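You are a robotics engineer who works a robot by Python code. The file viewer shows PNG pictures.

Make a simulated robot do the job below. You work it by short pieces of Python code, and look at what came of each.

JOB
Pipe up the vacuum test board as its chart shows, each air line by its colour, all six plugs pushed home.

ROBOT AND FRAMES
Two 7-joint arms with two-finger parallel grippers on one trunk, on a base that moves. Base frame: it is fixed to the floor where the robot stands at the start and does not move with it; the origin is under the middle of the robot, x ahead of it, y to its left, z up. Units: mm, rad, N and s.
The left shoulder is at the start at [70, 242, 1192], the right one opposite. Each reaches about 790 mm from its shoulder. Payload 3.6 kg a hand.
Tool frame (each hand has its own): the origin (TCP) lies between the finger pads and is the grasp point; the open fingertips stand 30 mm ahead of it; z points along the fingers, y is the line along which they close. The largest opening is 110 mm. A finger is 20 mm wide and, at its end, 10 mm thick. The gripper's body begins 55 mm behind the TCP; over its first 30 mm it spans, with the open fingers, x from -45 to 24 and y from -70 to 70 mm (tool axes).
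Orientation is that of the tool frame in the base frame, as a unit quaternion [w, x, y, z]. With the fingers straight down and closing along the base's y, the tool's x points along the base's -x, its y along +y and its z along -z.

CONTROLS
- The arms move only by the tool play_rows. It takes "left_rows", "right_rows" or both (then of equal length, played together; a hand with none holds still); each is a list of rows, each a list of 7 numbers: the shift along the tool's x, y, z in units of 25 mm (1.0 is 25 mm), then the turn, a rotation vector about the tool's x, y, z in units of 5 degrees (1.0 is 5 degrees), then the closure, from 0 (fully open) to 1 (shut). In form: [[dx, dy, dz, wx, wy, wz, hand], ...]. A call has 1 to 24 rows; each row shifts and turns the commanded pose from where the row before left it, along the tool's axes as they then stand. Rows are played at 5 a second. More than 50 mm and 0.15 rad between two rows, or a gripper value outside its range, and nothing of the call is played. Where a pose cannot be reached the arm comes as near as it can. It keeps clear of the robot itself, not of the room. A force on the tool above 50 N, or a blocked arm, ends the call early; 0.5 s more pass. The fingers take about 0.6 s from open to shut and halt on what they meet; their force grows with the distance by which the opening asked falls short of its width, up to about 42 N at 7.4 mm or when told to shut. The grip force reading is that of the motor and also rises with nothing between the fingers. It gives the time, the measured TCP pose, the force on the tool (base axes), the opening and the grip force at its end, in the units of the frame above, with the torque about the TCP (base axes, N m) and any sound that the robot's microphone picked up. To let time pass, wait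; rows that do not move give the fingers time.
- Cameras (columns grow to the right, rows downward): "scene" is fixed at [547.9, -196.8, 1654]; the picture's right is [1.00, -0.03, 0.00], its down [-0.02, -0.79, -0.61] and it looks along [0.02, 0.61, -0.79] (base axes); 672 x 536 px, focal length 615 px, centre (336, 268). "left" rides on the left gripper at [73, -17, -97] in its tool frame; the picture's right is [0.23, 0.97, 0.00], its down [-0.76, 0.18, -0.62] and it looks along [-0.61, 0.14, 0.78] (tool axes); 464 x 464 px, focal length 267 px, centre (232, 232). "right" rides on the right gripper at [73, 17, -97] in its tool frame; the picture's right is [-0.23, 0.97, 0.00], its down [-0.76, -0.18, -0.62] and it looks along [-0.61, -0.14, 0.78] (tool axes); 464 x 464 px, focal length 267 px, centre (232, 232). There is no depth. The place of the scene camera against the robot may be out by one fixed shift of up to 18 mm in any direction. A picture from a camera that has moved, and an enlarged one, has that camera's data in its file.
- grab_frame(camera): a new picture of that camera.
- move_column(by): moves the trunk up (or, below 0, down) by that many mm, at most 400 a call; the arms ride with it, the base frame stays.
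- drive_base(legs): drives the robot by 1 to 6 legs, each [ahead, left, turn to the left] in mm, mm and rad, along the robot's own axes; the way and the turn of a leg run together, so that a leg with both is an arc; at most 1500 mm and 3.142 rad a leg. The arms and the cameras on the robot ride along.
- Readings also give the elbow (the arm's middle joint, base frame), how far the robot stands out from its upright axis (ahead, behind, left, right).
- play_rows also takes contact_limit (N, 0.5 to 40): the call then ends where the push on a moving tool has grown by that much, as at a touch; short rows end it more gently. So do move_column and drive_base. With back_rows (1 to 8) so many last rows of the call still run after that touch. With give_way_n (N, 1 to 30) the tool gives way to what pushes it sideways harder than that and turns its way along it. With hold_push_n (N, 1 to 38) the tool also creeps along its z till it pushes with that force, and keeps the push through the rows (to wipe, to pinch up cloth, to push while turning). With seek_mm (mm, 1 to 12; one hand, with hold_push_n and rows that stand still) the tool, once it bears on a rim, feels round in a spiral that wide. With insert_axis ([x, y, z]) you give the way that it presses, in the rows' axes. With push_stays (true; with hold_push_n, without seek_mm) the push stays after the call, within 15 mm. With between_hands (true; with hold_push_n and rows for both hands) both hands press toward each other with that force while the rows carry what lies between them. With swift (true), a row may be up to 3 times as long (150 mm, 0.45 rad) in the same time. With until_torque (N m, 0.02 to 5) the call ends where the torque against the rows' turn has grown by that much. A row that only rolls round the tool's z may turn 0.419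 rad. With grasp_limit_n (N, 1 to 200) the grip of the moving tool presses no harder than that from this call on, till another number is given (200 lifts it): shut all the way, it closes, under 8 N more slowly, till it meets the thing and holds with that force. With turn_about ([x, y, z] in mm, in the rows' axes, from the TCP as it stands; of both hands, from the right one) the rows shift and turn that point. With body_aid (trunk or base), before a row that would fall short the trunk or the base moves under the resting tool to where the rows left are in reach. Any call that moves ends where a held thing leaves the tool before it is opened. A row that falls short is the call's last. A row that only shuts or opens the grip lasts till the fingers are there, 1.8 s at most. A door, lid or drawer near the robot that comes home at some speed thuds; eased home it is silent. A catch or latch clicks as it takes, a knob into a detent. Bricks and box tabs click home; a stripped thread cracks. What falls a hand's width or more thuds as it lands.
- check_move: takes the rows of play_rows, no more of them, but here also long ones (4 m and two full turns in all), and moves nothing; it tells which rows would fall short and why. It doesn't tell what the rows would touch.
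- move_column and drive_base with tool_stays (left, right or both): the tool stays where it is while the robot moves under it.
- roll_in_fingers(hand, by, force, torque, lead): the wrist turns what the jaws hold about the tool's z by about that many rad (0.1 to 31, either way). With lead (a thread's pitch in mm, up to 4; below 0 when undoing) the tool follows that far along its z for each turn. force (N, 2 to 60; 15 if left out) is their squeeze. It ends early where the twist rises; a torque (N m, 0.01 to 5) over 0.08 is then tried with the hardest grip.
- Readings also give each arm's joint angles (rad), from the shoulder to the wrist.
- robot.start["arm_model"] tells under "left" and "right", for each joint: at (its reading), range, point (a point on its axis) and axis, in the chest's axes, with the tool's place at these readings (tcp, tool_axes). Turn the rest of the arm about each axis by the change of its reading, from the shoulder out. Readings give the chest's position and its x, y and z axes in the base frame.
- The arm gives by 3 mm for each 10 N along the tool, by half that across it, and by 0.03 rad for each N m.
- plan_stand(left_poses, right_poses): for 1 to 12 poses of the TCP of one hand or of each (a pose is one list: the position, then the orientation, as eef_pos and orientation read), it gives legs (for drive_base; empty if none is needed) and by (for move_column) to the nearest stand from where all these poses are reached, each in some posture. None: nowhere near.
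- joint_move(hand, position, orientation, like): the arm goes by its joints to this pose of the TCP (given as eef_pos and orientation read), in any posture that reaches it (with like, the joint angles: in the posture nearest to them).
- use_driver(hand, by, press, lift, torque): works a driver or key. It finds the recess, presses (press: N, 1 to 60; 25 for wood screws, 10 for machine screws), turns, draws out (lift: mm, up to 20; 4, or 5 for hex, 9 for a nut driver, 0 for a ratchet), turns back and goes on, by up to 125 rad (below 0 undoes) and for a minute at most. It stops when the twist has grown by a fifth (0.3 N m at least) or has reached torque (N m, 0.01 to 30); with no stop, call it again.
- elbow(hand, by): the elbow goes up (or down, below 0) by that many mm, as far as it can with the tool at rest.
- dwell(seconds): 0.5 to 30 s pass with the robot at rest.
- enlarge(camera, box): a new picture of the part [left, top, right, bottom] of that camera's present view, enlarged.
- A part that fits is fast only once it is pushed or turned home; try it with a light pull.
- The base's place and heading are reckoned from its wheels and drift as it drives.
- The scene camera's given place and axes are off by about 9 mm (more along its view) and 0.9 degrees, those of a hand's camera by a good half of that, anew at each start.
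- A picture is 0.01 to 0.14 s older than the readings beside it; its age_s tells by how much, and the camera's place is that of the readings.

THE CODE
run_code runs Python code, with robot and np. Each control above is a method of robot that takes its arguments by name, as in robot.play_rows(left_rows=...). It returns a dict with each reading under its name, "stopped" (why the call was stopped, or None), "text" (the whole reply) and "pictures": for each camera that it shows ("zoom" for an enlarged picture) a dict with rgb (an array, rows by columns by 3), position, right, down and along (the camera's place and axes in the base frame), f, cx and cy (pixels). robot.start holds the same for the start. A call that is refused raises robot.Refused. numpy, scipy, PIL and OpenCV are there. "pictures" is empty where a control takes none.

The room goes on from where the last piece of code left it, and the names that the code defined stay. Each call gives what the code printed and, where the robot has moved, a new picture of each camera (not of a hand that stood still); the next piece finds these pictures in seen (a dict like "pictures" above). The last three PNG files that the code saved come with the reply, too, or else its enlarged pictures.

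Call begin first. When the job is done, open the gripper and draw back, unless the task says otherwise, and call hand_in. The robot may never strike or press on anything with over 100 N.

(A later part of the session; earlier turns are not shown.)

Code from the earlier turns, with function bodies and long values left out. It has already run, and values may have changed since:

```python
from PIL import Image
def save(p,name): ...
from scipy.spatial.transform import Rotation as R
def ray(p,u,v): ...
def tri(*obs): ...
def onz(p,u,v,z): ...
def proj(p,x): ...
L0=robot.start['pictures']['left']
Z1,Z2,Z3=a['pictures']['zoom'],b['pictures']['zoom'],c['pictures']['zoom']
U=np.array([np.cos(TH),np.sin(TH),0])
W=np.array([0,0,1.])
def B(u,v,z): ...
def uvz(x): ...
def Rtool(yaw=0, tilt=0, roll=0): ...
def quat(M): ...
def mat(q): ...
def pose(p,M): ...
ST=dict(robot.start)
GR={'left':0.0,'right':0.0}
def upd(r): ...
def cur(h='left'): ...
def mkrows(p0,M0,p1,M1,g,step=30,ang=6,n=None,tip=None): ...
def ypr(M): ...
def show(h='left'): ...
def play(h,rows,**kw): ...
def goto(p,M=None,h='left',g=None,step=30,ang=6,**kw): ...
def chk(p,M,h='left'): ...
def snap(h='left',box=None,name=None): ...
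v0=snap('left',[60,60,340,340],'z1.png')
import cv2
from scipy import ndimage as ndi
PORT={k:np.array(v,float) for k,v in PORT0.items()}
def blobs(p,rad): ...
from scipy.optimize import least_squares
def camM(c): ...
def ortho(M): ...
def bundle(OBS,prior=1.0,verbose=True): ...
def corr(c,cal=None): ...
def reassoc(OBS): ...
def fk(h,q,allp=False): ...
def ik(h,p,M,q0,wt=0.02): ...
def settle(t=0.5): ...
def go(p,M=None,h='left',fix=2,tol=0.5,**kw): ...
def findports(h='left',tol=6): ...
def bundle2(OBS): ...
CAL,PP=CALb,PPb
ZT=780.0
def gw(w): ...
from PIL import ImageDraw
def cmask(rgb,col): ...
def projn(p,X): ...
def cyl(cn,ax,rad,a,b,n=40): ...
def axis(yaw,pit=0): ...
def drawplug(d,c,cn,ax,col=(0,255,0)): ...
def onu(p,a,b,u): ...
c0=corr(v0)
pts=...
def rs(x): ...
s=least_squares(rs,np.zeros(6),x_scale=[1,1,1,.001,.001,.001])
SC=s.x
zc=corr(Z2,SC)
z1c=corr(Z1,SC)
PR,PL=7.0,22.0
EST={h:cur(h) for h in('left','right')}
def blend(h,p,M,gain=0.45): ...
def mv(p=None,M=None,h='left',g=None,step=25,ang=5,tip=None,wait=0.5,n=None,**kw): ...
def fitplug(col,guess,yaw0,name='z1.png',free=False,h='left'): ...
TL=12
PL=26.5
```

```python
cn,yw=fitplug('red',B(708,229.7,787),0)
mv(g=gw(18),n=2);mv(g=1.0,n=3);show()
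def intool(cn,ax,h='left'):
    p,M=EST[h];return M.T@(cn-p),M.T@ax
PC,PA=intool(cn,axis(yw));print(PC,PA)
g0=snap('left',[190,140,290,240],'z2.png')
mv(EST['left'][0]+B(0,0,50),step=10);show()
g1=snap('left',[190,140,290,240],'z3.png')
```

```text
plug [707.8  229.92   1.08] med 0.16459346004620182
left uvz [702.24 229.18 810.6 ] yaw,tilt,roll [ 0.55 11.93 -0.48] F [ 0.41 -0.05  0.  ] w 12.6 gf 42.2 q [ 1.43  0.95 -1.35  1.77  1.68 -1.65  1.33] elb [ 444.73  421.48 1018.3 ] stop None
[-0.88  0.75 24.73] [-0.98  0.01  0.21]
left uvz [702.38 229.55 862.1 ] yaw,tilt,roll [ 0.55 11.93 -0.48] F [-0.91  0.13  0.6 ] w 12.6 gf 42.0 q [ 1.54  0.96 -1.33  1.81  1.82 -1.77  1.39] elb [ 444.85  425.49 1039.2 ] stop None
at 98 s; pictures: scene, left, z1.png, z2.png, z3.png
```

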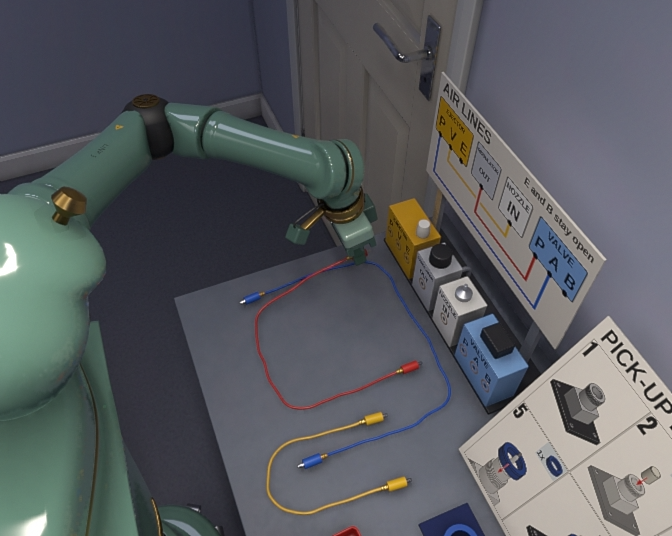

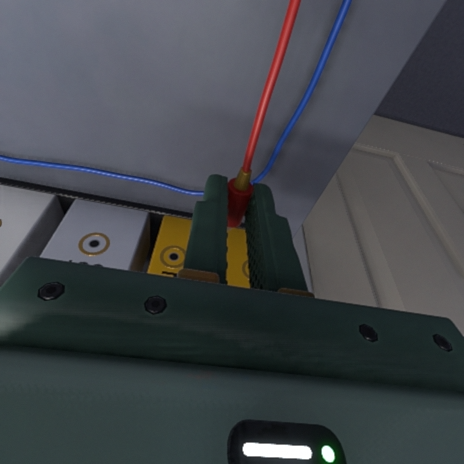

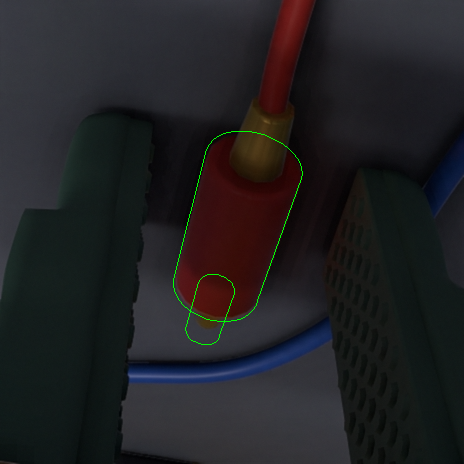

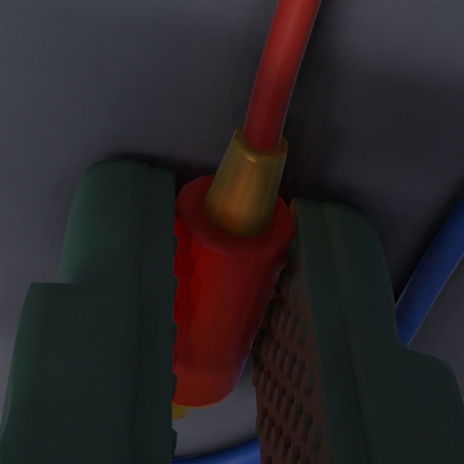

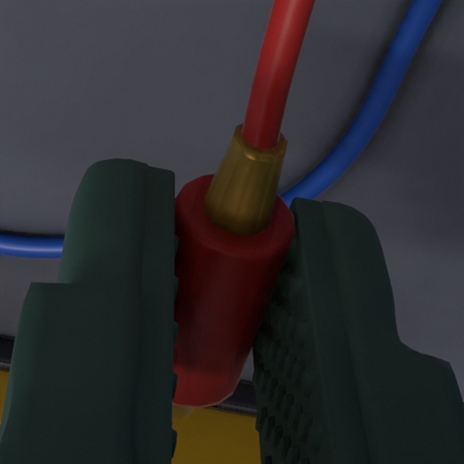

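```python
BY=0.7;NB=axis(BY);NL=8.5
PC=np.array([-0.9,0,24.7]);PA=np.array([-np.cos(np.radians(TL)),0,np.sin(np.radians(TL))])
def prepose(port,gap,M=None):
    M=Rtool(BY,TL) if M is None else M
    tip=PC+PA*(PL/2+NL)
    return PORT[port]-NB*gap-M@tip,M
def aim(port,name='z1.png',h='left'):
    o=findports(h)
    p,M=cur(h);tip=p+M@(PC+PA*(PL/2+NL))
    errs=[]
    for k,v in o.items():
        c=corr(v['cam']);c.update(f=1,cx=0,cy=0);oo,d=ray(c,*v['xy']);X=oo+d*((PORT[k]-oo)@NB)/(d@NB)
        errs.append(X-PORT[k]);print(k,'seen minus model',uvz(X-PORT[k]))
    e=np.median(errs,axis=0) if errs else np.zeros(3)
    d=PORT[port]+e-tip;ax=M@PA;hit=tip+ax*(d@NB)/(ax@NB)
    print('gap',round(d@NB,1),'port minus aim (u,v,z)',uvz(d-NB*(d@NB)))
    z=snap(h,[180,150,300,270]);c=corr(z);im=Image.fromarray(np.clip(np.asarray(z['rgb'])*1.6,0,255).astype('uint8'));dr=ImageDraw.Draw(im)
    drawplug(dr,c,p+M@PC,M@PA);a,b=proj(c,hit);dr.ellipse([a-3,b-3,a+3,b+3],outline=(0,255,255));im.save(name)
    return d-NB*(d@NB)
p,M=prepose('OUT',15)
mv(p+B(-15,0,8),M,step=15);mv(p,M,step=8);show()
e=aim('OUT')
_=snap('scene',[370,220,490,340],'z2.png')
```

```text
left uvz [740.17 141.95 851.7 ] yaw,tilt,roll [ 1.1  11.97  0.28] F [-0.07 -0.19 -0.6 ] w 12.6 gf 41.6 q [ 1.57  0.67 -1.38  1.63  1.77 -1.81  1.52] elb [ 506.73  354.8  1030.1 ] stop None
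EP seen minus model [-0.01  1.15  0.32]
EV seen minus model [-0.01  1.02  0.33]
IN seen minus model [-0.    0.06  0.42]
gap 16.7 port minus aim (u,v,z) [-0.01  0.64  1.42]
at 102 s; pictures: scene, left, z1.png, z2.png
```

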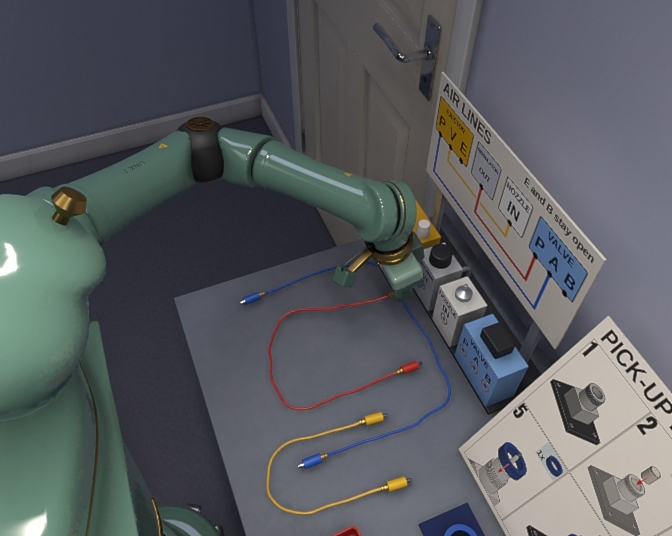

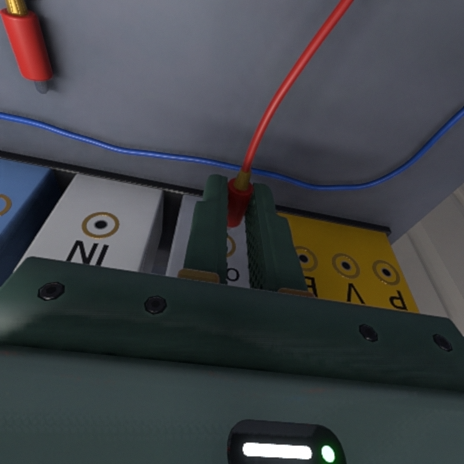

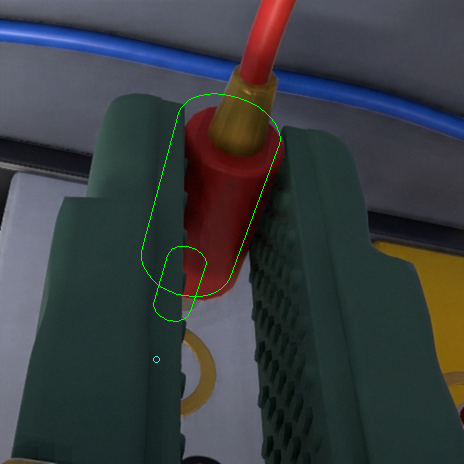

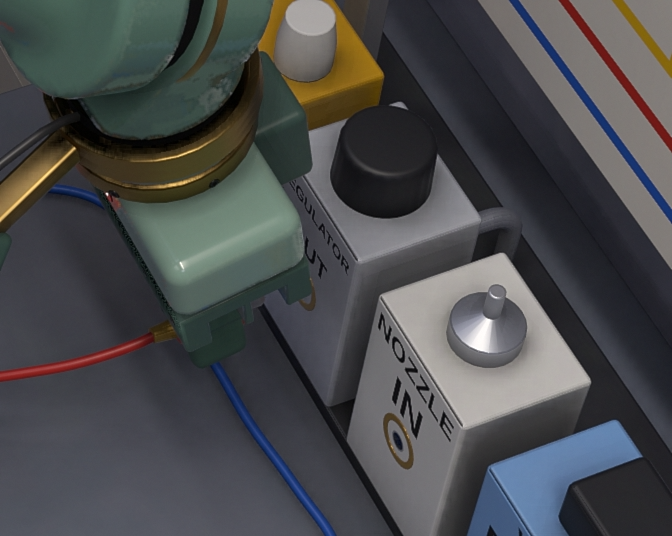

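```python
PC=np.array([-1.4,0.7,24.1])
def gap(port,h='left'):
    p,M=cur(h);tip=p+M@(PC+PA*(PL/2+NL));d=PORT[port]-tip
    print('tip gap %.1f'%(d@NB),'side',uvz(d-NB*(d@NB))[1:],'F',uvz(ST[h+'_wrist_force']),'T',uvz(ST[h+'_ft_torque']),'w',ST[h+'_gripper_width']);return d@NB
mv(EST['left'][0]+NB*11+B(0,0,0.5),step=4);gap('OUT')
r=mv(EST['left'][0]+NB*16,step=1,contact_limit=5);gap('OUT');print(r['text'][-500:])
z=snap('left',[180,150,300,270],'z1.png')
```

```text
tip gap 3.2 side [-0.76  0.3 ] F [-0.27 -0.43 -0.5 ] T [-0.01 -0.02 -0.01] w 12.6
STOP stopped in row 5 (left hand): the force on the tool changed by as much as was asked; the commanded pose now lies on the row's line, as far along as the tool got
tip gap 2.2 side [ 0.62 -1.19] F [-0.14 -0.37  3.4 ] T [ 0.03 -0.06 -0.02] w 12.6
.1, -433.9, 1150.3]
left joints allow a turn about the tool's z of: [4.538, -1.571]
trunk travel left (down, up): [-207.0, 556.0]
robot x, y, heading: [156.2, -7.0, 0.355]
stands out: [644.0, 313.0, 477.0, 602.0]
chest position: [237.3, 26.0, 1093.8]
chest axes: [[0.9088, 0.3389, -0.2436], [-0.3494, 0.937, 0.0], [0.2282, 0.0851, 0.9699]]
stopped in row 5 (left hand): the force on the tool changed by as much as was asked; the commanded pose now lies on the row's line, as far along as the tool got
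at 105 s; pictures: scene, left, z1.png
```

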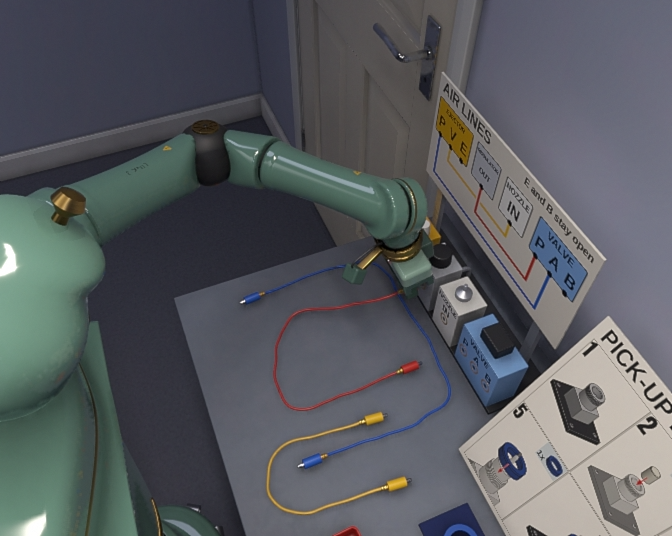

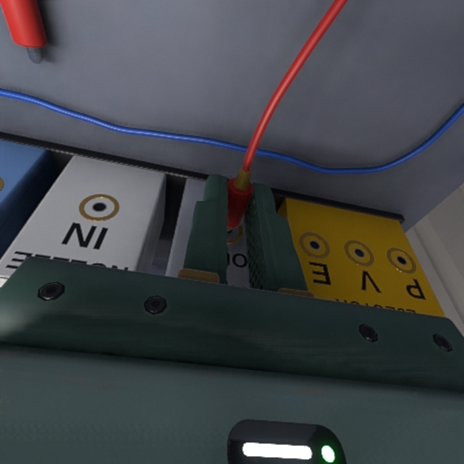

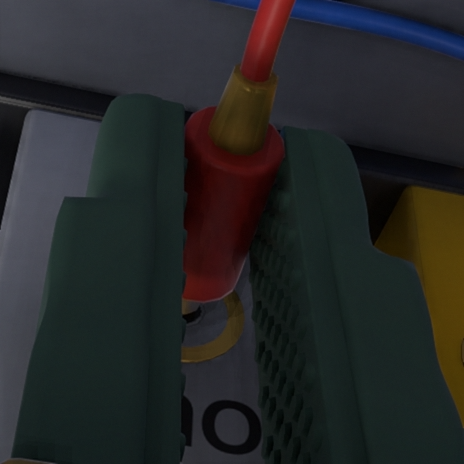

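```python
def nudge(du=0,dv=0,dz=0,h='left',n=None,**kw):
    # relative step of the commanded pose, in board axes
    p0,M0=EST[h];d=NB*du+np.cross(W,NB)*dv+W*dz
    n=n or int(max(1,np.ceil(np.linalg.norm(d)/1.0)))
    rows=[[float(x) for x in M0.T@d/25/n]+[0,0,0,GR[h]]]*n
    r=play(h,rows,**kw);t=r['text']
    s=[l for l in t.split('\n') if any(w in l.lower() for w in('sound','click','thud','heard'))]
    if s: print('SOUND',s)
    r2=settle(0.5)
    s=[l for l in r2['text'].split('\n') if any(w in l.lower() for w in('sound','click','thud','heard'))]
    if s: print('SOUND',s)
    if r['stopped']: EST[h]=cur(h)
    else: EST[h]=(p0+d,M0)
    return r
nudge(0,0,0.8);gap('OUT')
for i in range(3):
    r=nudge(1.5,contact_limit=10);gap('OUT')
    if r['stopped']: break
z=snap('left',[180,150,300,270],'z1.png')
```

```text
tip gap 1.4 side [-1.47 -0.62] F [-0.28  0.11  0.  ] T [0.01 0.03 0.03] w 12.6
tip gap 0.1 side [ 0.42 -1.55] F [-2.35 -2.    1.5 ] T [-0.04  0.04 -0.07] w 12.6
tip gap -0.1 side [ 0.41 -1.58] F [-2.79 -3.44  0.1 ] T [-0.1   0.04 -0.11] w 12.6
tip gap -0.9 side [ 0.68 -2.02] F [-4.19 -2.91  0.4 ] T [-0.08  0.07 -0.08] w 12.6
at 110 s; pictures: scene, z1.png
```

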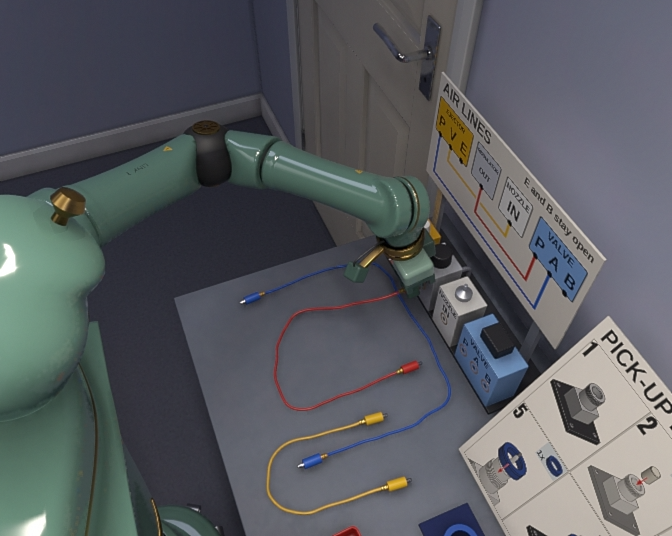

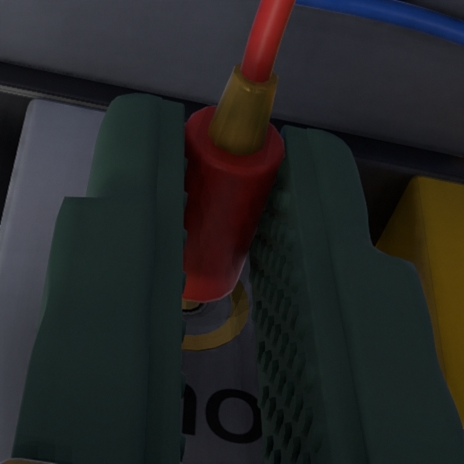

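```python
def push(port,n=10,step=1.5,fmax=22,h='left'):
    for i in range(n):
        F=uvz(ST[h+'_wrist_force'])
        r=nudge(step,float(np.clip(0.15*F[1],-.6,.6)),float(np.clip(0.2*F[2],-.6,.6)),h=h,n=1);g=gap(port,h)
        if r['stopped'] or -uvz(ST[h+'_wrist_force'])[0]>fmax: break
    return r
r=push('OUT',10)
print(r['text'])
z=snap('left',[180,150,300,270],'z1.png')
```

```text
tip gap -2.7 side [ 0.32 -1.57] F [-7.55 -0.47  0.7 ] T [-0.04  0.14 -0.02] w 12.6
tip gap -3.6 side [-0.26 -1.18] F [-9.12 -0.95  1.4 ] T [-0.03  0.18 -0.01] w 12.6
tip gap -4.6 side [-1.01 -0.77] F [-11.51  -0.48  -0.7 ] T [-0.03  0.26  0.01] w 12.6
tip gap -7.5 side [-0.02 -2.5 ] F [-8.6  -0.72  1.1 ] T [-0.01  0.18 -0.05] w 12.6
SOUND ['heard: snap']
tip gap -7.1 side [-0.61 -0.7 ] F [-9.01  0.18  1.2 ] T [-0.02  0.15  0.  ] w 12.6
tip gap -7.4 side [-0.34 -1.88] F [-9.89 -0.45  0.3 ] T [-0.03  0.2  -0.01] w 12.6
tip gap -7.5 side [-0.25 -1.84] F [-14.92  -0.48  -2.1 ] T [-0.03  0.42 -0.06] w 12.6
tip gap -7.5 side [-0.22 -1.79] F [-18.68  -1.1    0.2 ] T [-0.04  0.46  0.  ] w 12.6
tip gap -7.6 side [-0.3  -1.85] F [-23.47   1.24  -0.2 ] T [0.01 0.59 0.03] w 12.6
clock: 118.3
left_eef_pos: [665.9, 401.5, 854.5]
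left_orientation: [0.092, -0.185, 0.978, 0.021]
left_wrist_force: [-20.5, -6.7, 0.1]
left_ft_torque: [-0.16, 0.54, 0.03]
left_gripper_width: 12.6
left_grip_force: 42.3
left_joint angles: [1.583, 0.6, -1.367, 1.463, 1.796, -1.813, 1.422]
left_elbow: [366.1, 495.5, 1030.1]
right_eef_pos: [537.1, -182.0, 1100.1]
right_orientation: [0.0, -0.177, 0.984, 0.0]
right_wrist_force: [0.1, 0.4, 0.4]
right_ft_torque: [-0.01, 0.04, 0.01]
right_gripper_width: 109.9
right_grip_force: 0.2
right_joint angles: [2.292, 1.29, -1.208, 2.358, -1.981, 2.69, -3.018]
right_elbow: [529.1, -433.9, 1150.3]
left joints allow a turn about the tool's z of: [4.363, -1.571]
trunk travel left (down, up): [-207.0, 556.0]
robot x, y, heading: [156.1, -7.1, 0.357]
stands out: [656.0, 313.0, 467.0, 602.0]
chest position: [233.9, 25.4, 1095.0]
chest axes: [[0.9092, 0.3394, -0.241], [-0.3497, 0.9369, 0.0], [0.2258, 0.0843, 0.9705]]
at 119 s; pictures: scene, left, z1.png
```

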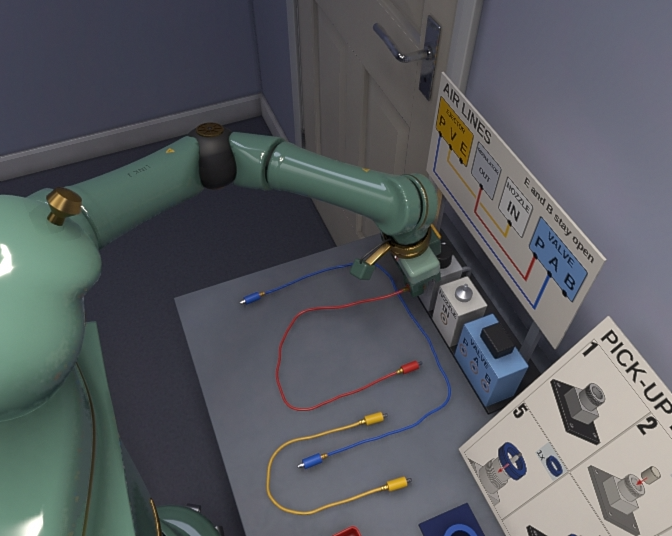

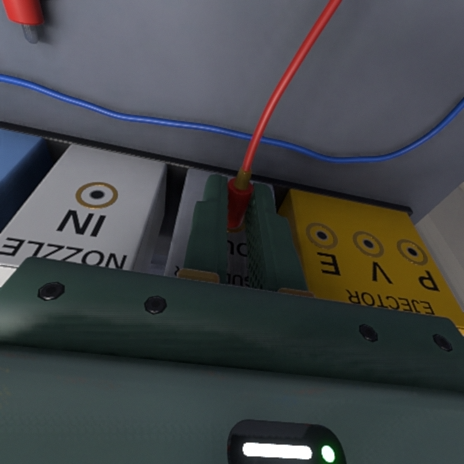

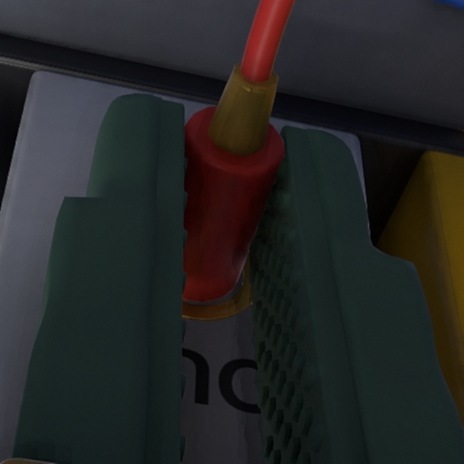

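```python
def pulltest(port,h='left',fp=3.5):
    for i in range(12):
        F=uvz(ST[h+'_wrist_force'])
        if F[0]>fp: break
        d=-float(np.clip((fp+1-F[0])/5,0.6,3))
        nudge(d,float(np.clip(0.15*F[1],-.6,.6)),float(np.clip(0.2*F[2],-.6,.6)),h=h,n=2);g=gap(port,h)
        if g>-5.0: print('came out?');return False
    nudge(float(F[0]/3.5),h=h);gap(port,h);return True
ok=pulltest('OUT')
if ok:
    EST['left']=cur()
    mv(g=gw(22),n=4);show()
    mv(EST['left'][0]+B(-8,0,40),step=8,contact_limit=5);show()
    mv(B(690,60,890),Rtool(0,TL),g=gw(60));show()
    _=snap('scene',[370,220,490,340],'z2.png')
```

```text
tip gap -7.5 side [-0.22 -1.87] F [-16.97   2.32   2.7 ] T [0.04 0.47 0.05] w 12.6
tip gap -7.5 side [-0.16 -1.98] F [-7.62  0.19 -0.7 ] T [0.   0.29 0.  ] w 12.6
tip gap -7.4 side [-0.22 -1.96] F [-1.8   0.04 -0.5 ] T [ 0.    0.15 -0.01] w 12.6
tip gap -7.5 side [-0.18 -2.01] F [ 1.23 -1.    0.2 ] T [-0.06  0.   -0.02] w 12.6
tip gap -7.4 side [-0.14 -1.96] F [ 3.   -1.13  1.  ] T [ 0.01 -0.06 -0.02] w 12.6
tip gap -7.3 side [-0.19 -1.97] F [ 8.89 -2.49 -2.4 ] T [-0.03 -0.16 -0.03] w 12.6
tip gap -7.3 side [-0.24 -1.9 ] F [ 1.14 -0.11 -1.9 ] T [-0.06  0.03 -0.02] w 12.6
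left uvz [765.37 142.2  855.2 ] yaw,tilt,roll [ 0.76 11.98  0.31] F [ 0.3   0.53 -0.4 ] w 22.5 gf 0.1 q [ 1.58  0.62 -1.36  1.5   1.77 -1.8   1.44] elb [ 514.74  338.86 1033.3 ] stop None
left uvz [756.07 142.18 893.8 ] yaw,tilt,roll [ 0.88 11.98  0.3 ] F [ 0.3   0.53 -0.5 ] w 22.5 gf 0.0 q [ 1.66  0.64 -1.37  1.56  1.88 -1.89  1.51] elb [ 514.1   347.11 1056.  ] stop None
left uvz [690.44  61.94 890.3 ] yaw,tilt,roll [-0.11 11.89 -0.05] F [-0.41  0.05  0.7 ] w 59.5 gf 0.0 q [ 1.7   0.56 -1.46  1.8   1.9  -1.91  1.84] elb [ 526.76  324.51 1059.3 ] stop None
at 133 s; pictures: scene, left, z2.png
```

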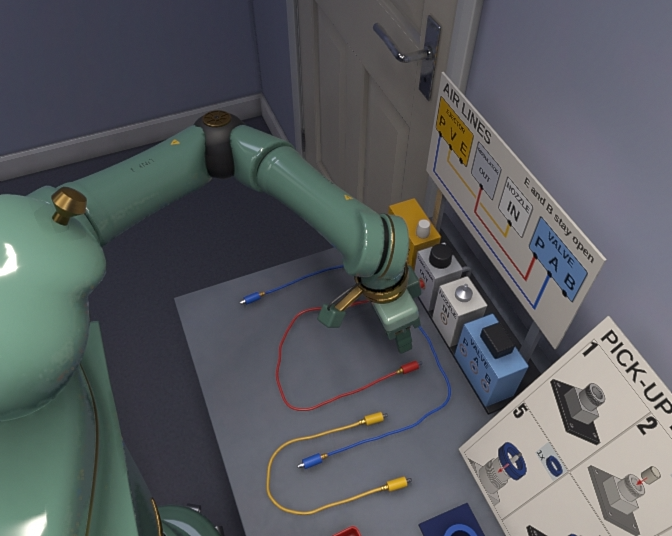

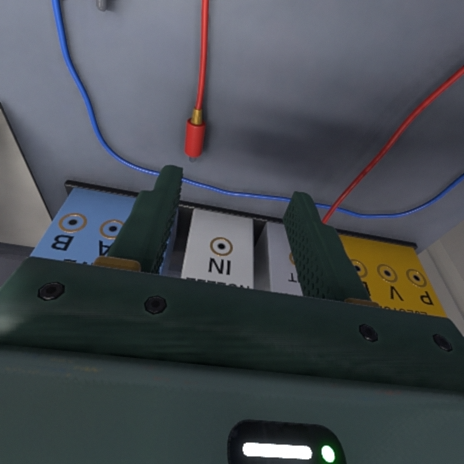

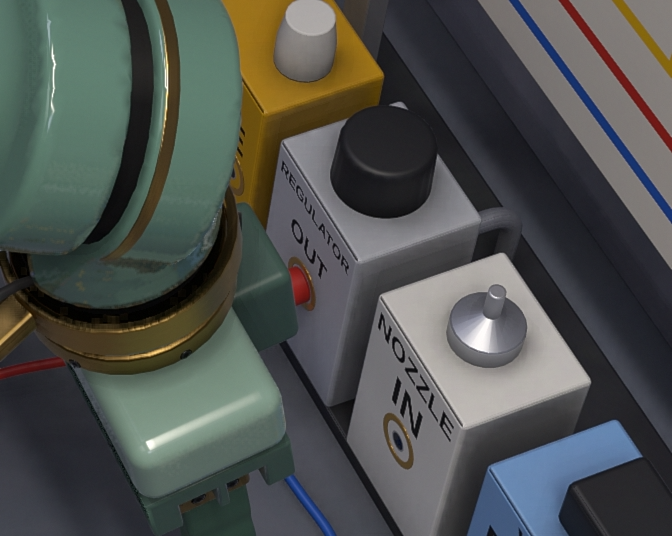

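```python
DZ=1.5   # felt port height minus seen
def hover(cn,yw,dz=50,w=50,back=15):
    M=Rtool(yw,TL);p=cn-axis(yw)*back+np.array([0,0,25+dz]);mv(p,M,g=gw(w));show()
def grasp_pose(cn,yw):
    M=Rtool(yw,TL);p=cn-axis(yw)*(1.5+25.2*np.tan(np.radians(TL)));p[2]=812.2;return p,M
hover(B(714,29,787),0)
cn,yw=fitplug('red',B(714,29,787),0)
p,M=grasp_pose(cn,yw)
mv(p+W*22,M,g=gw(30),step=10);mv(p,M,step=4,contact_limit=4);show()
cn,yw=fitplug('red',cn,yw,'z2.png');print(intool(cn,axis(yw)))
```

```text
left uvz [698.63  30.01 862.6 ] yaw,tilt,roll [ 0.01 12.35 -0.14] F [-0.2   1.46  0.5 ] w 50.8 gf 0.1 q [ 1.64  0.46 -1.48  1.72  1.81 -1.86  1.84] elb [ 541.21  294.19 1042.2 ] stop None
plug [712.84  28.45   1.14] med 0.05979915639783735
left uvz [706.08  28.81 812.9 ] yaw,tilt,roll [ 1.06 12.13 -0.1 ] F [-0.07 -0.19 -0.9 ] w 30.5 gf 0.0 q [ 1.54  0.43 -1.5   1.64  1.68 -1.78  1.78] elb [ 535.93  284.96 1012.5 ] stop None
plug [711.68  30.26   1.32] med 0.1407578754862428
(array([-0.22,  1.64, 26.14]), array([-0.98,  0.  ,  0.21]))
at 138 s; pictures: scene, left, z1.png, z2.png
```

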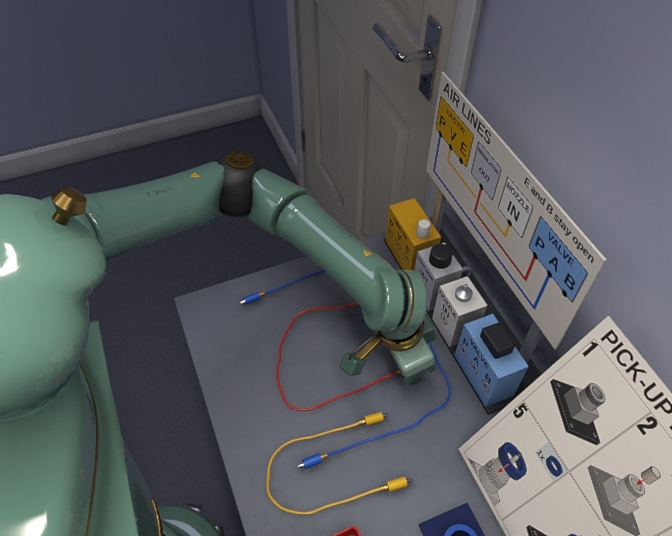

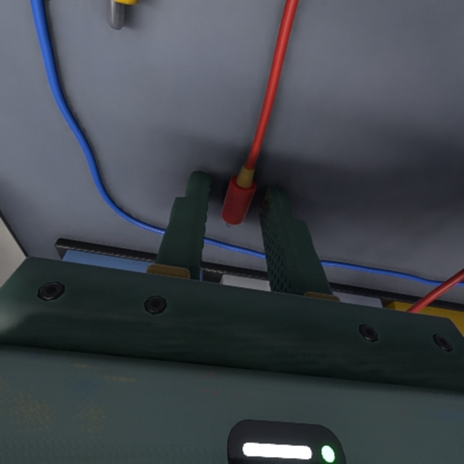

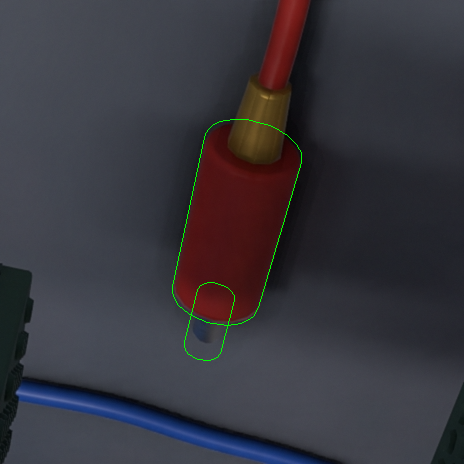

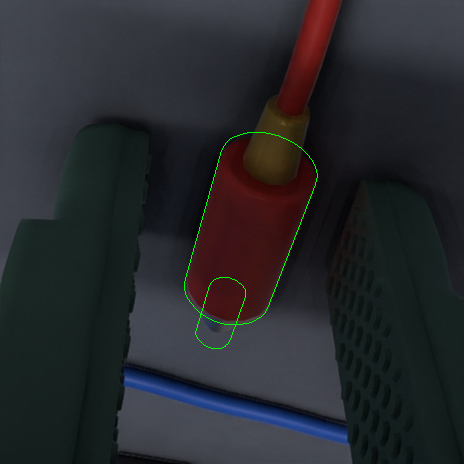

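```python
def grip(cn,yw):
    global PC
    mv(g=gw(18),n=2);mv(g=1.0,n=3);show()
    p,M=EST['left'];pc=M.T@(cn-p);PC=np.array([pc[0],0.6,pc[2]]);print('PC',PC)
nudge(0,0.9,-0.6)
grip(cn,yw)
mv(EST['left'][0]+B(0,0,48),step=10)
g1=snap('left',[190,140,290,240],'z3.png')
for k in PORT: PORT[k]=PP[k].copy()
p,M=prepose('VP',12);mv(p+W*DZ,M,step=10);show()
e=aim('VP')
```

```text
left uvz [707.19  29.47 811.6 ] yaw,tilt,roll [ 1.07 12.15  0.01] F [ 0.2  -0.61  1.4 ] w 12.5 gf 41.6 q [ 1.54  0.43 -1.5   1.64  1.68 -1.77  1.78] elb [ 534.35  284.16 1011.  ] stop None
PC [ 0.46  0.6  25.16]
left uvz [746.83   5.91 853.8 ] yaw,tilt,roll [ 0.95 12.02 -0.07] F [-0.6   0.97 -0.2 ] w 12.5 gf 42.0 q [ 1.63  0.31 -1.46  1.42  1.77 -1.82  1.7 ] elb [ 551.55  250.35 1036.6 ] stop None
IN seen minus model [-0.01  0.63  0.05]
VA seen minus model [-0.01  0.72  0.09]
VB seen minus model [-0.01  0.73  0.09]
gap 13.0 port minus aim (u,v,z) [-0.01  0.99 -0.28]
at 146 s; pictures: scene, left, z3.png, z1.png
```

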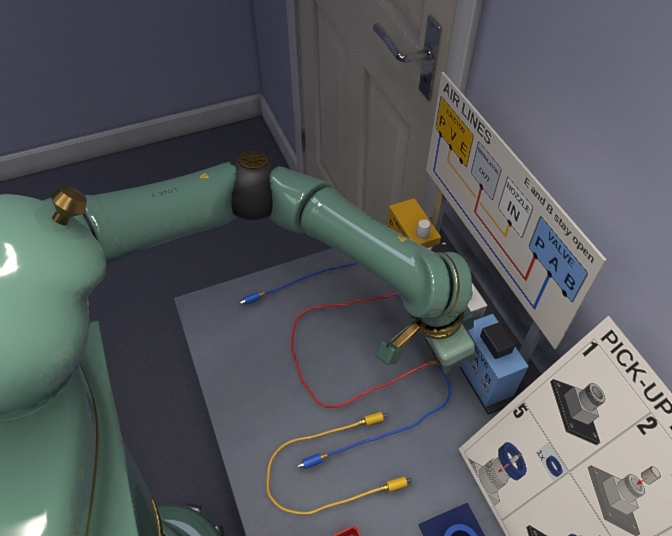

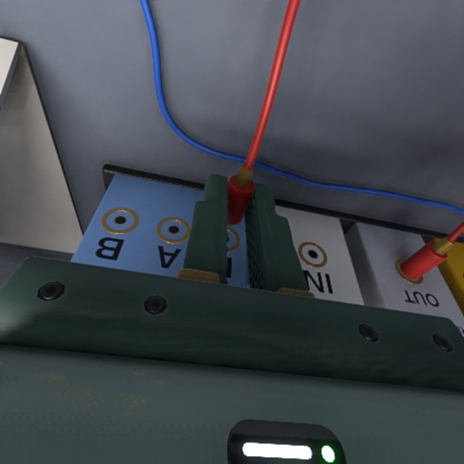

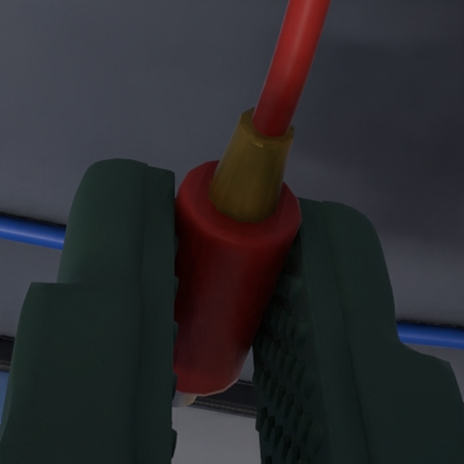

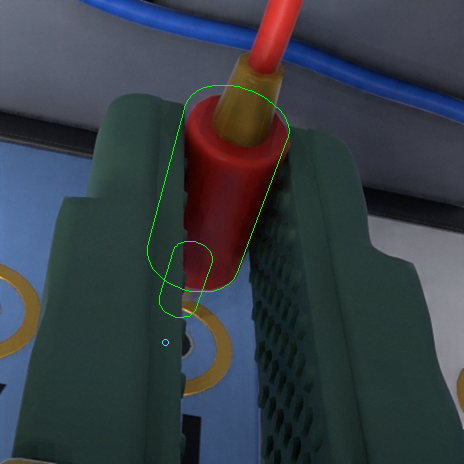

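```python
def insert(port,g0,dv,dz,h='left'):
    nudge(g0-5,dv,dz,n=4,contact_limit=5);g=gap(port)
    hist=[];snapped=False
    for i in range(22):
        F=uvz(ST[h+'_wrist_force'])
        r=nudge(1.5,float(np.clip(0.15*F[1],-.6,.6)) if abs(F[1])>1 else 0,float(np.clip(0.2*F[2],-.6,.6)) if abs(F[2])>1 else 0,h=h,n=1);g=gap(port,h)
        f=-uvz(ST[h+'_wrist_force'])[0]
        if r['stopped'] or f>20: break
        if g>-1 and f>9: print('on the rim');break
    return g
g=insert('VP',13,0.6,0.7)
z=snap('left',[180,150,300,270],'z1.png')
```

```text
tip gap 4.2 side [ 0.84 -2.28] F [ 0.54  0.01 -0.4 ] T [-0.01 -0.03 -0.02] w 12.5
tip gap 2.4 side [ 1.44 -0.88] F [ 0.18  0.47 -0.5 ] T [-0.02  0.02 -0.02] w 12.5
tip gap -0.3 side [-0.51 -1.61] F [-0.72  1.77 -3.3 ] T [0.1  0.12 0.06] w 12.5
tip gap -0.4 side [-0.56 -1.71] F [-2.13  0.59 -4.2 ] T [0.07 0.11 0.02] w 12.5
tip gap -0.1 side [-1.27 -0.53] F [-2.17 -0.36 -1.4 ] T [0.03 0.12 0.04] w 12.5
tip gap -3.0 side [-0.29 -0.89] F [-4.39  2.82 -1.5 ] T [0.05 0.18 0.08] w 12.5
tip gap -2.2 side [ 0.55 -1.61] F [-6.78  1.59 -4.  ] T [0.05 0.26 0.04] w 12.5
tip gap -3.0 side [-0.65 -2.31] F [-8.75  2.86 -1.6 ] T [0.06 0.24 0.08] w 12.5
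tip gap -3.5 side [-0.65 -2.21] F [-9.95  3.95  1.2 ] T [0.13 0.27 0.1 ] w 12.5
tip gap -5.1 side [-0.2  -1.04] F [-11.36   0.75  -1.2 ] T [0.02 0.31 0.03] w 12.5
SOUND ['heard: snap']
tip gap -7.6 side [ 0.12 -0.75] F [-8.54  0.01 -1.8 ] T [-0.01  0.26 -0.01] w 12.5
tip gap -9.3 side [ 0.25 -0.34] F [-10.64  -0.17   0.3 ] T [-0.02  0.22  0.  ] w 12.5
tip gap -9.3 side [ 0.17 -0.34] F [-15.32   0.74  -0.3 ] T [0.01 0.26 0.03] w 12.5
tip gap -9.3 side [ 0.29 -0.3 ] F [-19.29   2.98  -0.1 ] T [0.09 0.35 0.06] w 12.5
tip gap -9.3 side [ 0.33 -0.27] F [-23.24   1.26   0.  ] T [0.02 0.42 0.  ] w 12.5
at 162 s; pictures: scene, left, z1.png
```

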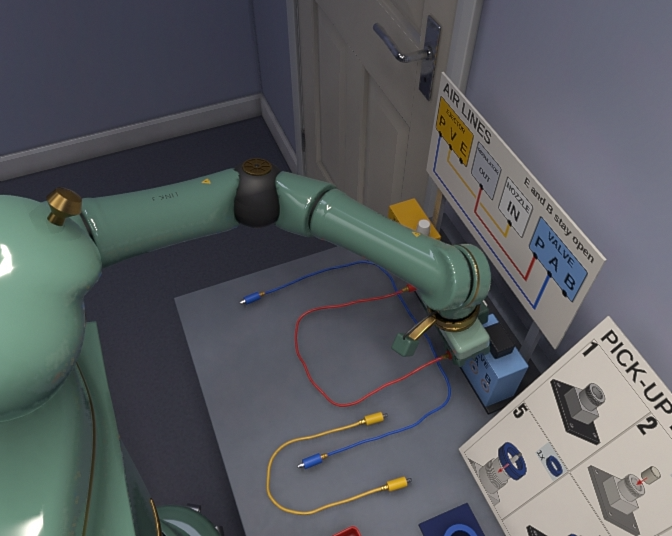

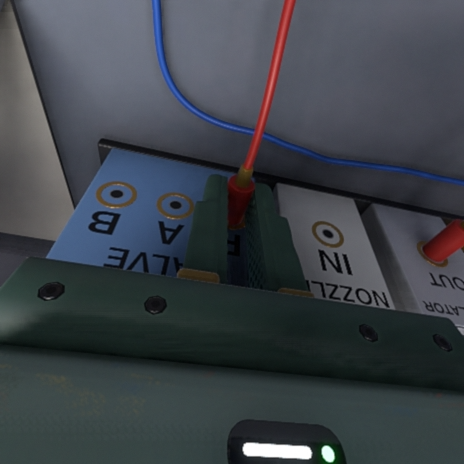

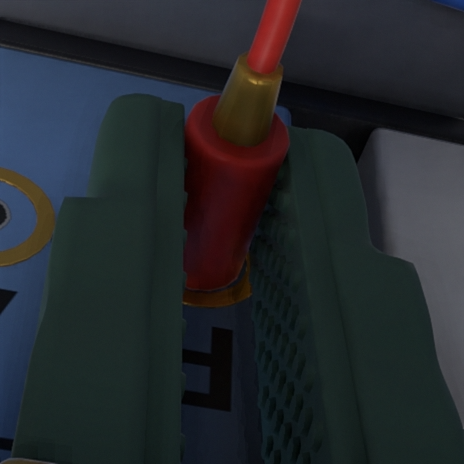

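```python
def release(w=22):
    EST['left']=cur()
    mv(g=gw(w),n=4);show()
    mv(EST['left'][0]+B(-8,0,40),step=8,contact_limit=5);show()
def pulltest(port,h='left',fp=3.0):
    g0=gap(port,h)
    for i in range(12):
        F=uvz(ST[h+'_wrist_force'])
        if F[0]>fp: break
        d=-float(np.clip((fp+1-F[0])/6,0.5,3))
        nudge(d,float(np.clip(0.15*F[1],-.6,.6)),float(np.clip(0.2*F[2],-.6,.6)),h=h,n=2);g=gap(port,h)
        if g>g0+3.0: print('came out?');return False
    nudge(float(F[0]/4.5),h=h);gap(port,h);return True
if pulltest('VP'):
    release()
    mv(B(610,-20,900),Rtool(0,TL),g=gw(60));show()
sc=corr(Z3,SC)
yp=[(372,338),(300,360),(245,372),(212,400),(203,450),(215,488),(265,505),(330,487),(412,461)]
bp=[(192,103),(290,72),(380,46),(425,68),(460,130),(505,190),(520,235),(540,285),(525,312),(470,345),(390,372),(313,398)]
for pp in(yp,bp):
    X=np.array([uvz(onz(sc,*a,782)) for a in pp]);print(X[:,:2].round().tolist(),np.linalg.norm(np.diff(X,axis=0),axis=1).sum())
for a in((399,329),(441,450),(284,408),(167,110)): print(uvz(onz(sc,*a,787)))
```

```text
tip gap -9.3 side [ 0.33 -0.27] F [-23.24   1.26   0.  ] T [0.02 0.42 0.  ] w 12.5
tip gap -9.4 side [ 0.23 -0.39] F [-16.05  -0.06   1.  ] T [0.02 0.29 0.02] w 12.5
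tip gap -9.4 side [ 0.24 -0.39] F [-3.81 -2.74 -0.7 ] T [-0.09  0.11 -0.05] w 12.5
tip gap -9.3 side [ 0.18 -0.37] F [ 3.94 -1.16 -0.1 ] T [-0.05 -0.08 -0.06] w 12.5
tip gap -9.4 side [ 0.14 -0.43] F [-2.69  0.8   1.  ] T [-0.05 -0.01  0.01] w 12.5
left uvz [770.23   7.05 852.8 ] yaw,tilt,roll [ 0.96 12.04  0.04] F [-0.14 -0.37  0.4 ] w 22.6 gf 0.0 q [ 1.63  0.27 -1.44  1.3   1.76 -1.81  1.61] elb [ 552.71  237.52 1038.6 ] stop None
left uvz [761.     7.21 894.  ] yaw,tilt,roll [ 0.96 12.04  0.04] F [-0.43  0.27 -0.1 ] w 22.6 gf 0.0 q [ 1.71  0.29 -1.43  1.36  1.86 -1.89  1.68] elb [ 559.57  244.13 1060.5 ] stop None
left uvz [611.63 -19.55 899.6 ] yaw,tilt,roll [-0.07 11.72  0.33] F [ 0.02 -0.22 -0.1 ] w 59.2 gf 0.1 q [ 1.81  0.37 -1.57  1.97  1.98 -1.93  2.22] elb [ 550.92  269.71 1086.1 ] stop None
[[605.0, -24.0], [545.0, -20.0], [501.0, -14.0], [471.0, -26.0], [452.0, -60.0], [452.0, -90.0], [482.0, -115.0], [531.0, -120.0], [595.0, -125.0]] 357.622245775106
[[540.0, 249.0], [636.0, 249.0], [727.0, 246.0], [756.0, 206.0], [756.0, 130.0], [766.0, 59.0], [757.0, 15.0], [751.0, -33.0], [729.0, -49.0], [675.0, -58.0], [607.0, -56.0], [543.0, -53.0]] 691.6506033318236
[626.81 -27.27 787.  ]
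[ 617.27 -126.81  787.  ]
[519.48 -53.84 787.  ]
[515.61 245.9  787.  ]
at 173 s; pictures: scene, left
```

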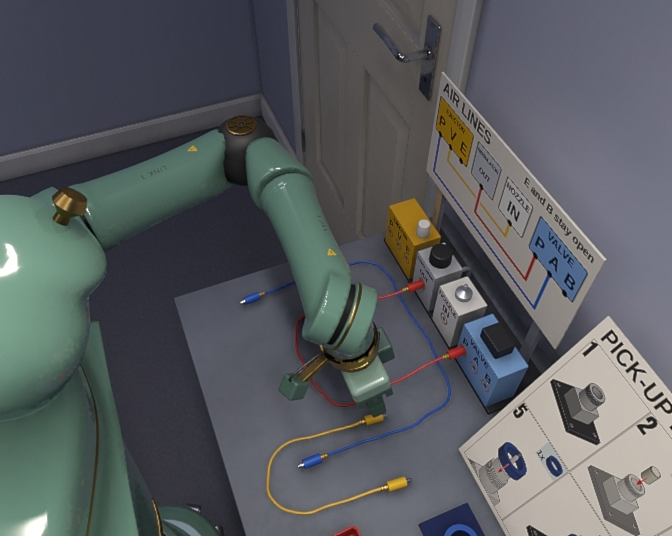

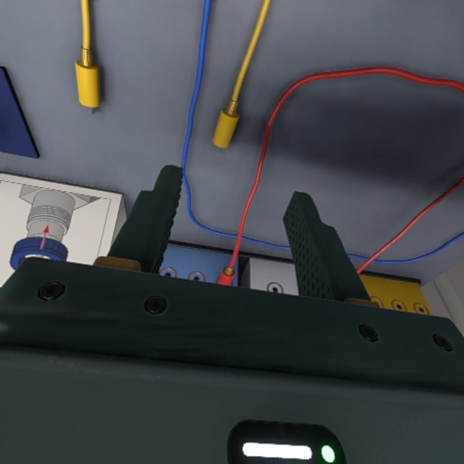

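```python
hover(B(627,-27,787),-5)
cn,yw=fitplug('yellow',B(627,-27,787),-5)
s=snap('scene',[240,240,480,480],'z2.png');S1=corr(s,SC)
```

```text
left uvz [613.63 -25.32 862.1 ] yaw,tilt,roll [-4.78 11.69 -0.12] F [ 0.64 -0.56  0.6 ] w 50.3 gf 0.1 q [ 1.68  0.37 -1.56  1.95  1.84 -1.91  2.11] elb [ 552.16  268.17 1049.2 ] stop None
plug [623.29 -27.51  -5.27] med 0.17415657033234438
at 175 s; pictures: scene, left, z1.png, z2.png
```

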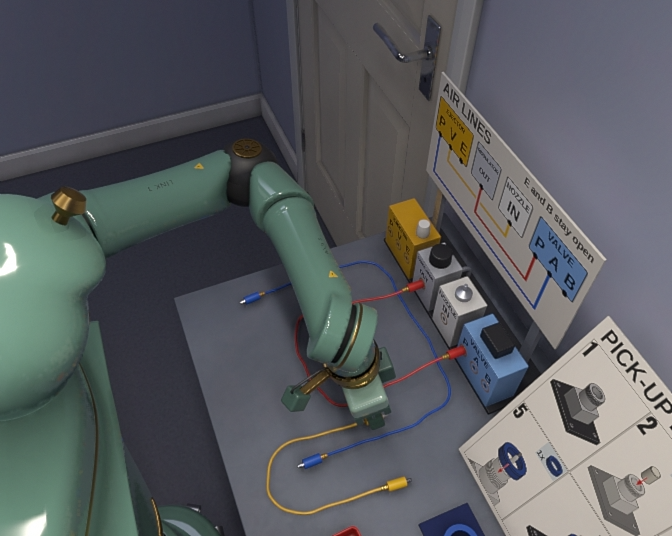

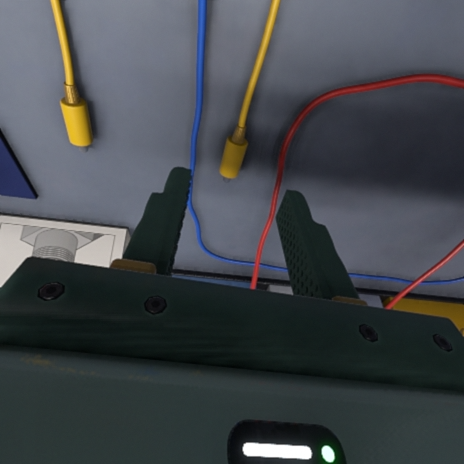

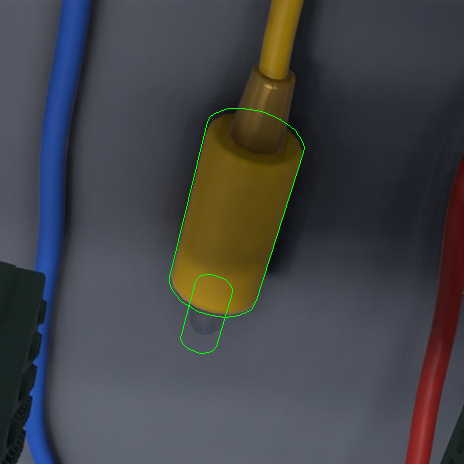

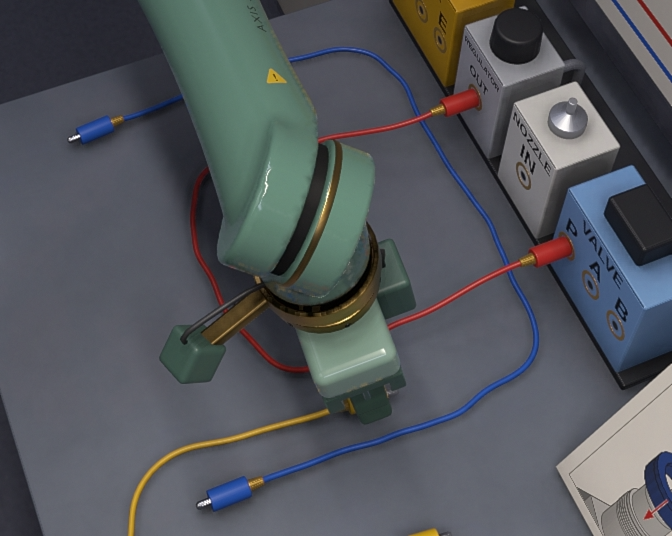

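```python
cn=cn+axis(yw)*0.7
p,M=grasp_pose(cn,yw)
mv(p+W*22,M,g=gw(25),step=10);mv(p,M,step=4,contact_limit=4);show()
_=snap('left',[170,100,330,260],'z2.png')
grip(cn,yw)
mv(EST['left'][0]+B(0,10,70),step=10);show()
for a in((205,175),(195,215),(205,265),(235,320),(280,365),(400,323)): print(uvz(onz(S1,*a,782)))
```

```text
left uvz [616.85 -25.57 812.  ] yaw,tilt,roll [-5.24 12.26 -0.15] F [-0.05 -0.41 -0.3 ] w 24.4 gf 0.0 q [ 1.56  0.36 -1.59  1.9   1.68 -1.84  2.05] elb [ 542.7   264.04 1013.9 ] stop None
left uvz [616.06 -26.23 812.5 ] yaw,tilt,roll [-5.25 12.14 -0.13] F [ 0.64 -0.56  0.1 ] w 12.6 gf 41.9 q [ 1.56  0.36 -1.59  1.9   1.68 -1.84  2.05] elb [ 542.62  265.24 1014.2 ] stop None
PC [-2.11  0.6  26.09]
left uvz [615.5  -16.09 881.3 ] yaw,tilt,roll [-5.25 12.14 -0.13] F [ 0.58 -0.43 -0.8 ] w 12.6 gf 41.9 q [ 1.72  0.4  -1.54  1.97  1.9  -1.92  2.1 ] elb [ 547.4   276.27 1058.3 ] stop None
[586.57 180.43 782.  ]
[568.22 150.4  782.  ]
[561.15 108.72 782.  ]
[565.95  60.44 782.  ]
[582.51  17.78 782.  ]
[670.68  16.51 782.  ]
at 184 s; pictures: scene, left, z2.png
```

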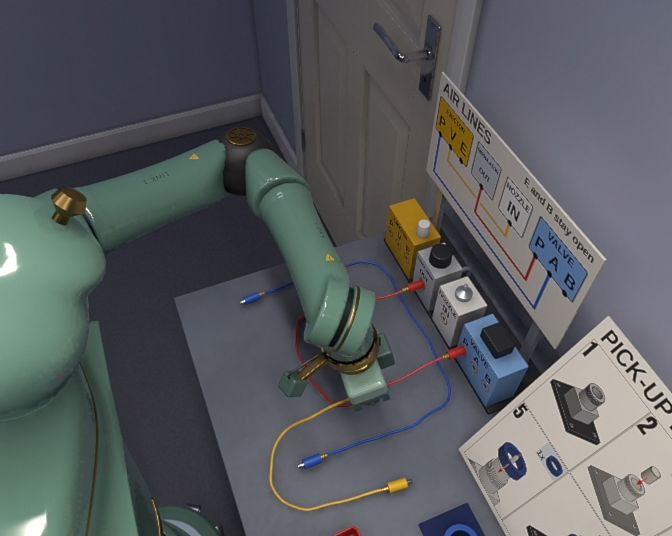

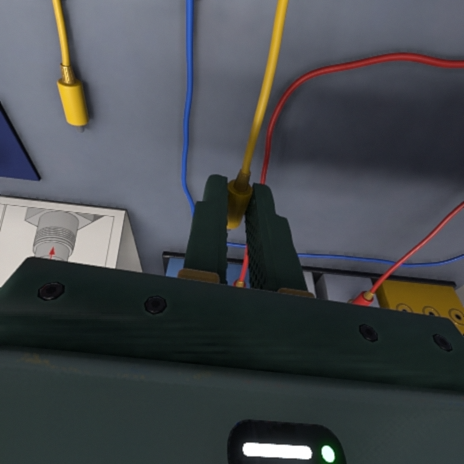

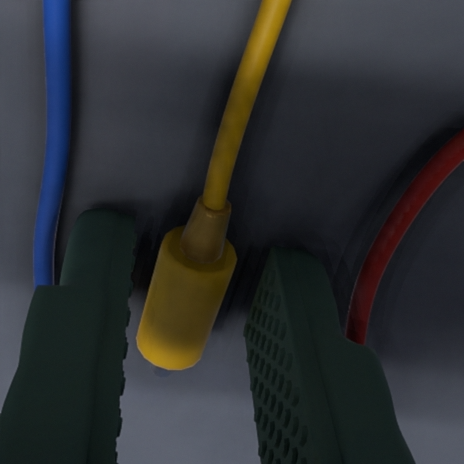

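```python
mv(B(580,0,960),Rtool(0,TL),step=15)
mv(B(610,105,950),Rtool(15,TL),step=15);show()
s=snap('scene',[220,280,480,536],'z2.png')
```

```text
left uvz [609.43 104.78 949.  ] yaw,tilt,roll [14.89 11.84  0.07] F [-0.02  0.22 -1.3 ] w 12.6 gf 42.2 q [ 1.94  0.75 -1.56  2.15  2.15 -1.98  2.31] elb [ 495.65  372.21 1125.4 ] stop None
at 189 s; pictures: scene, left, z2.png
```

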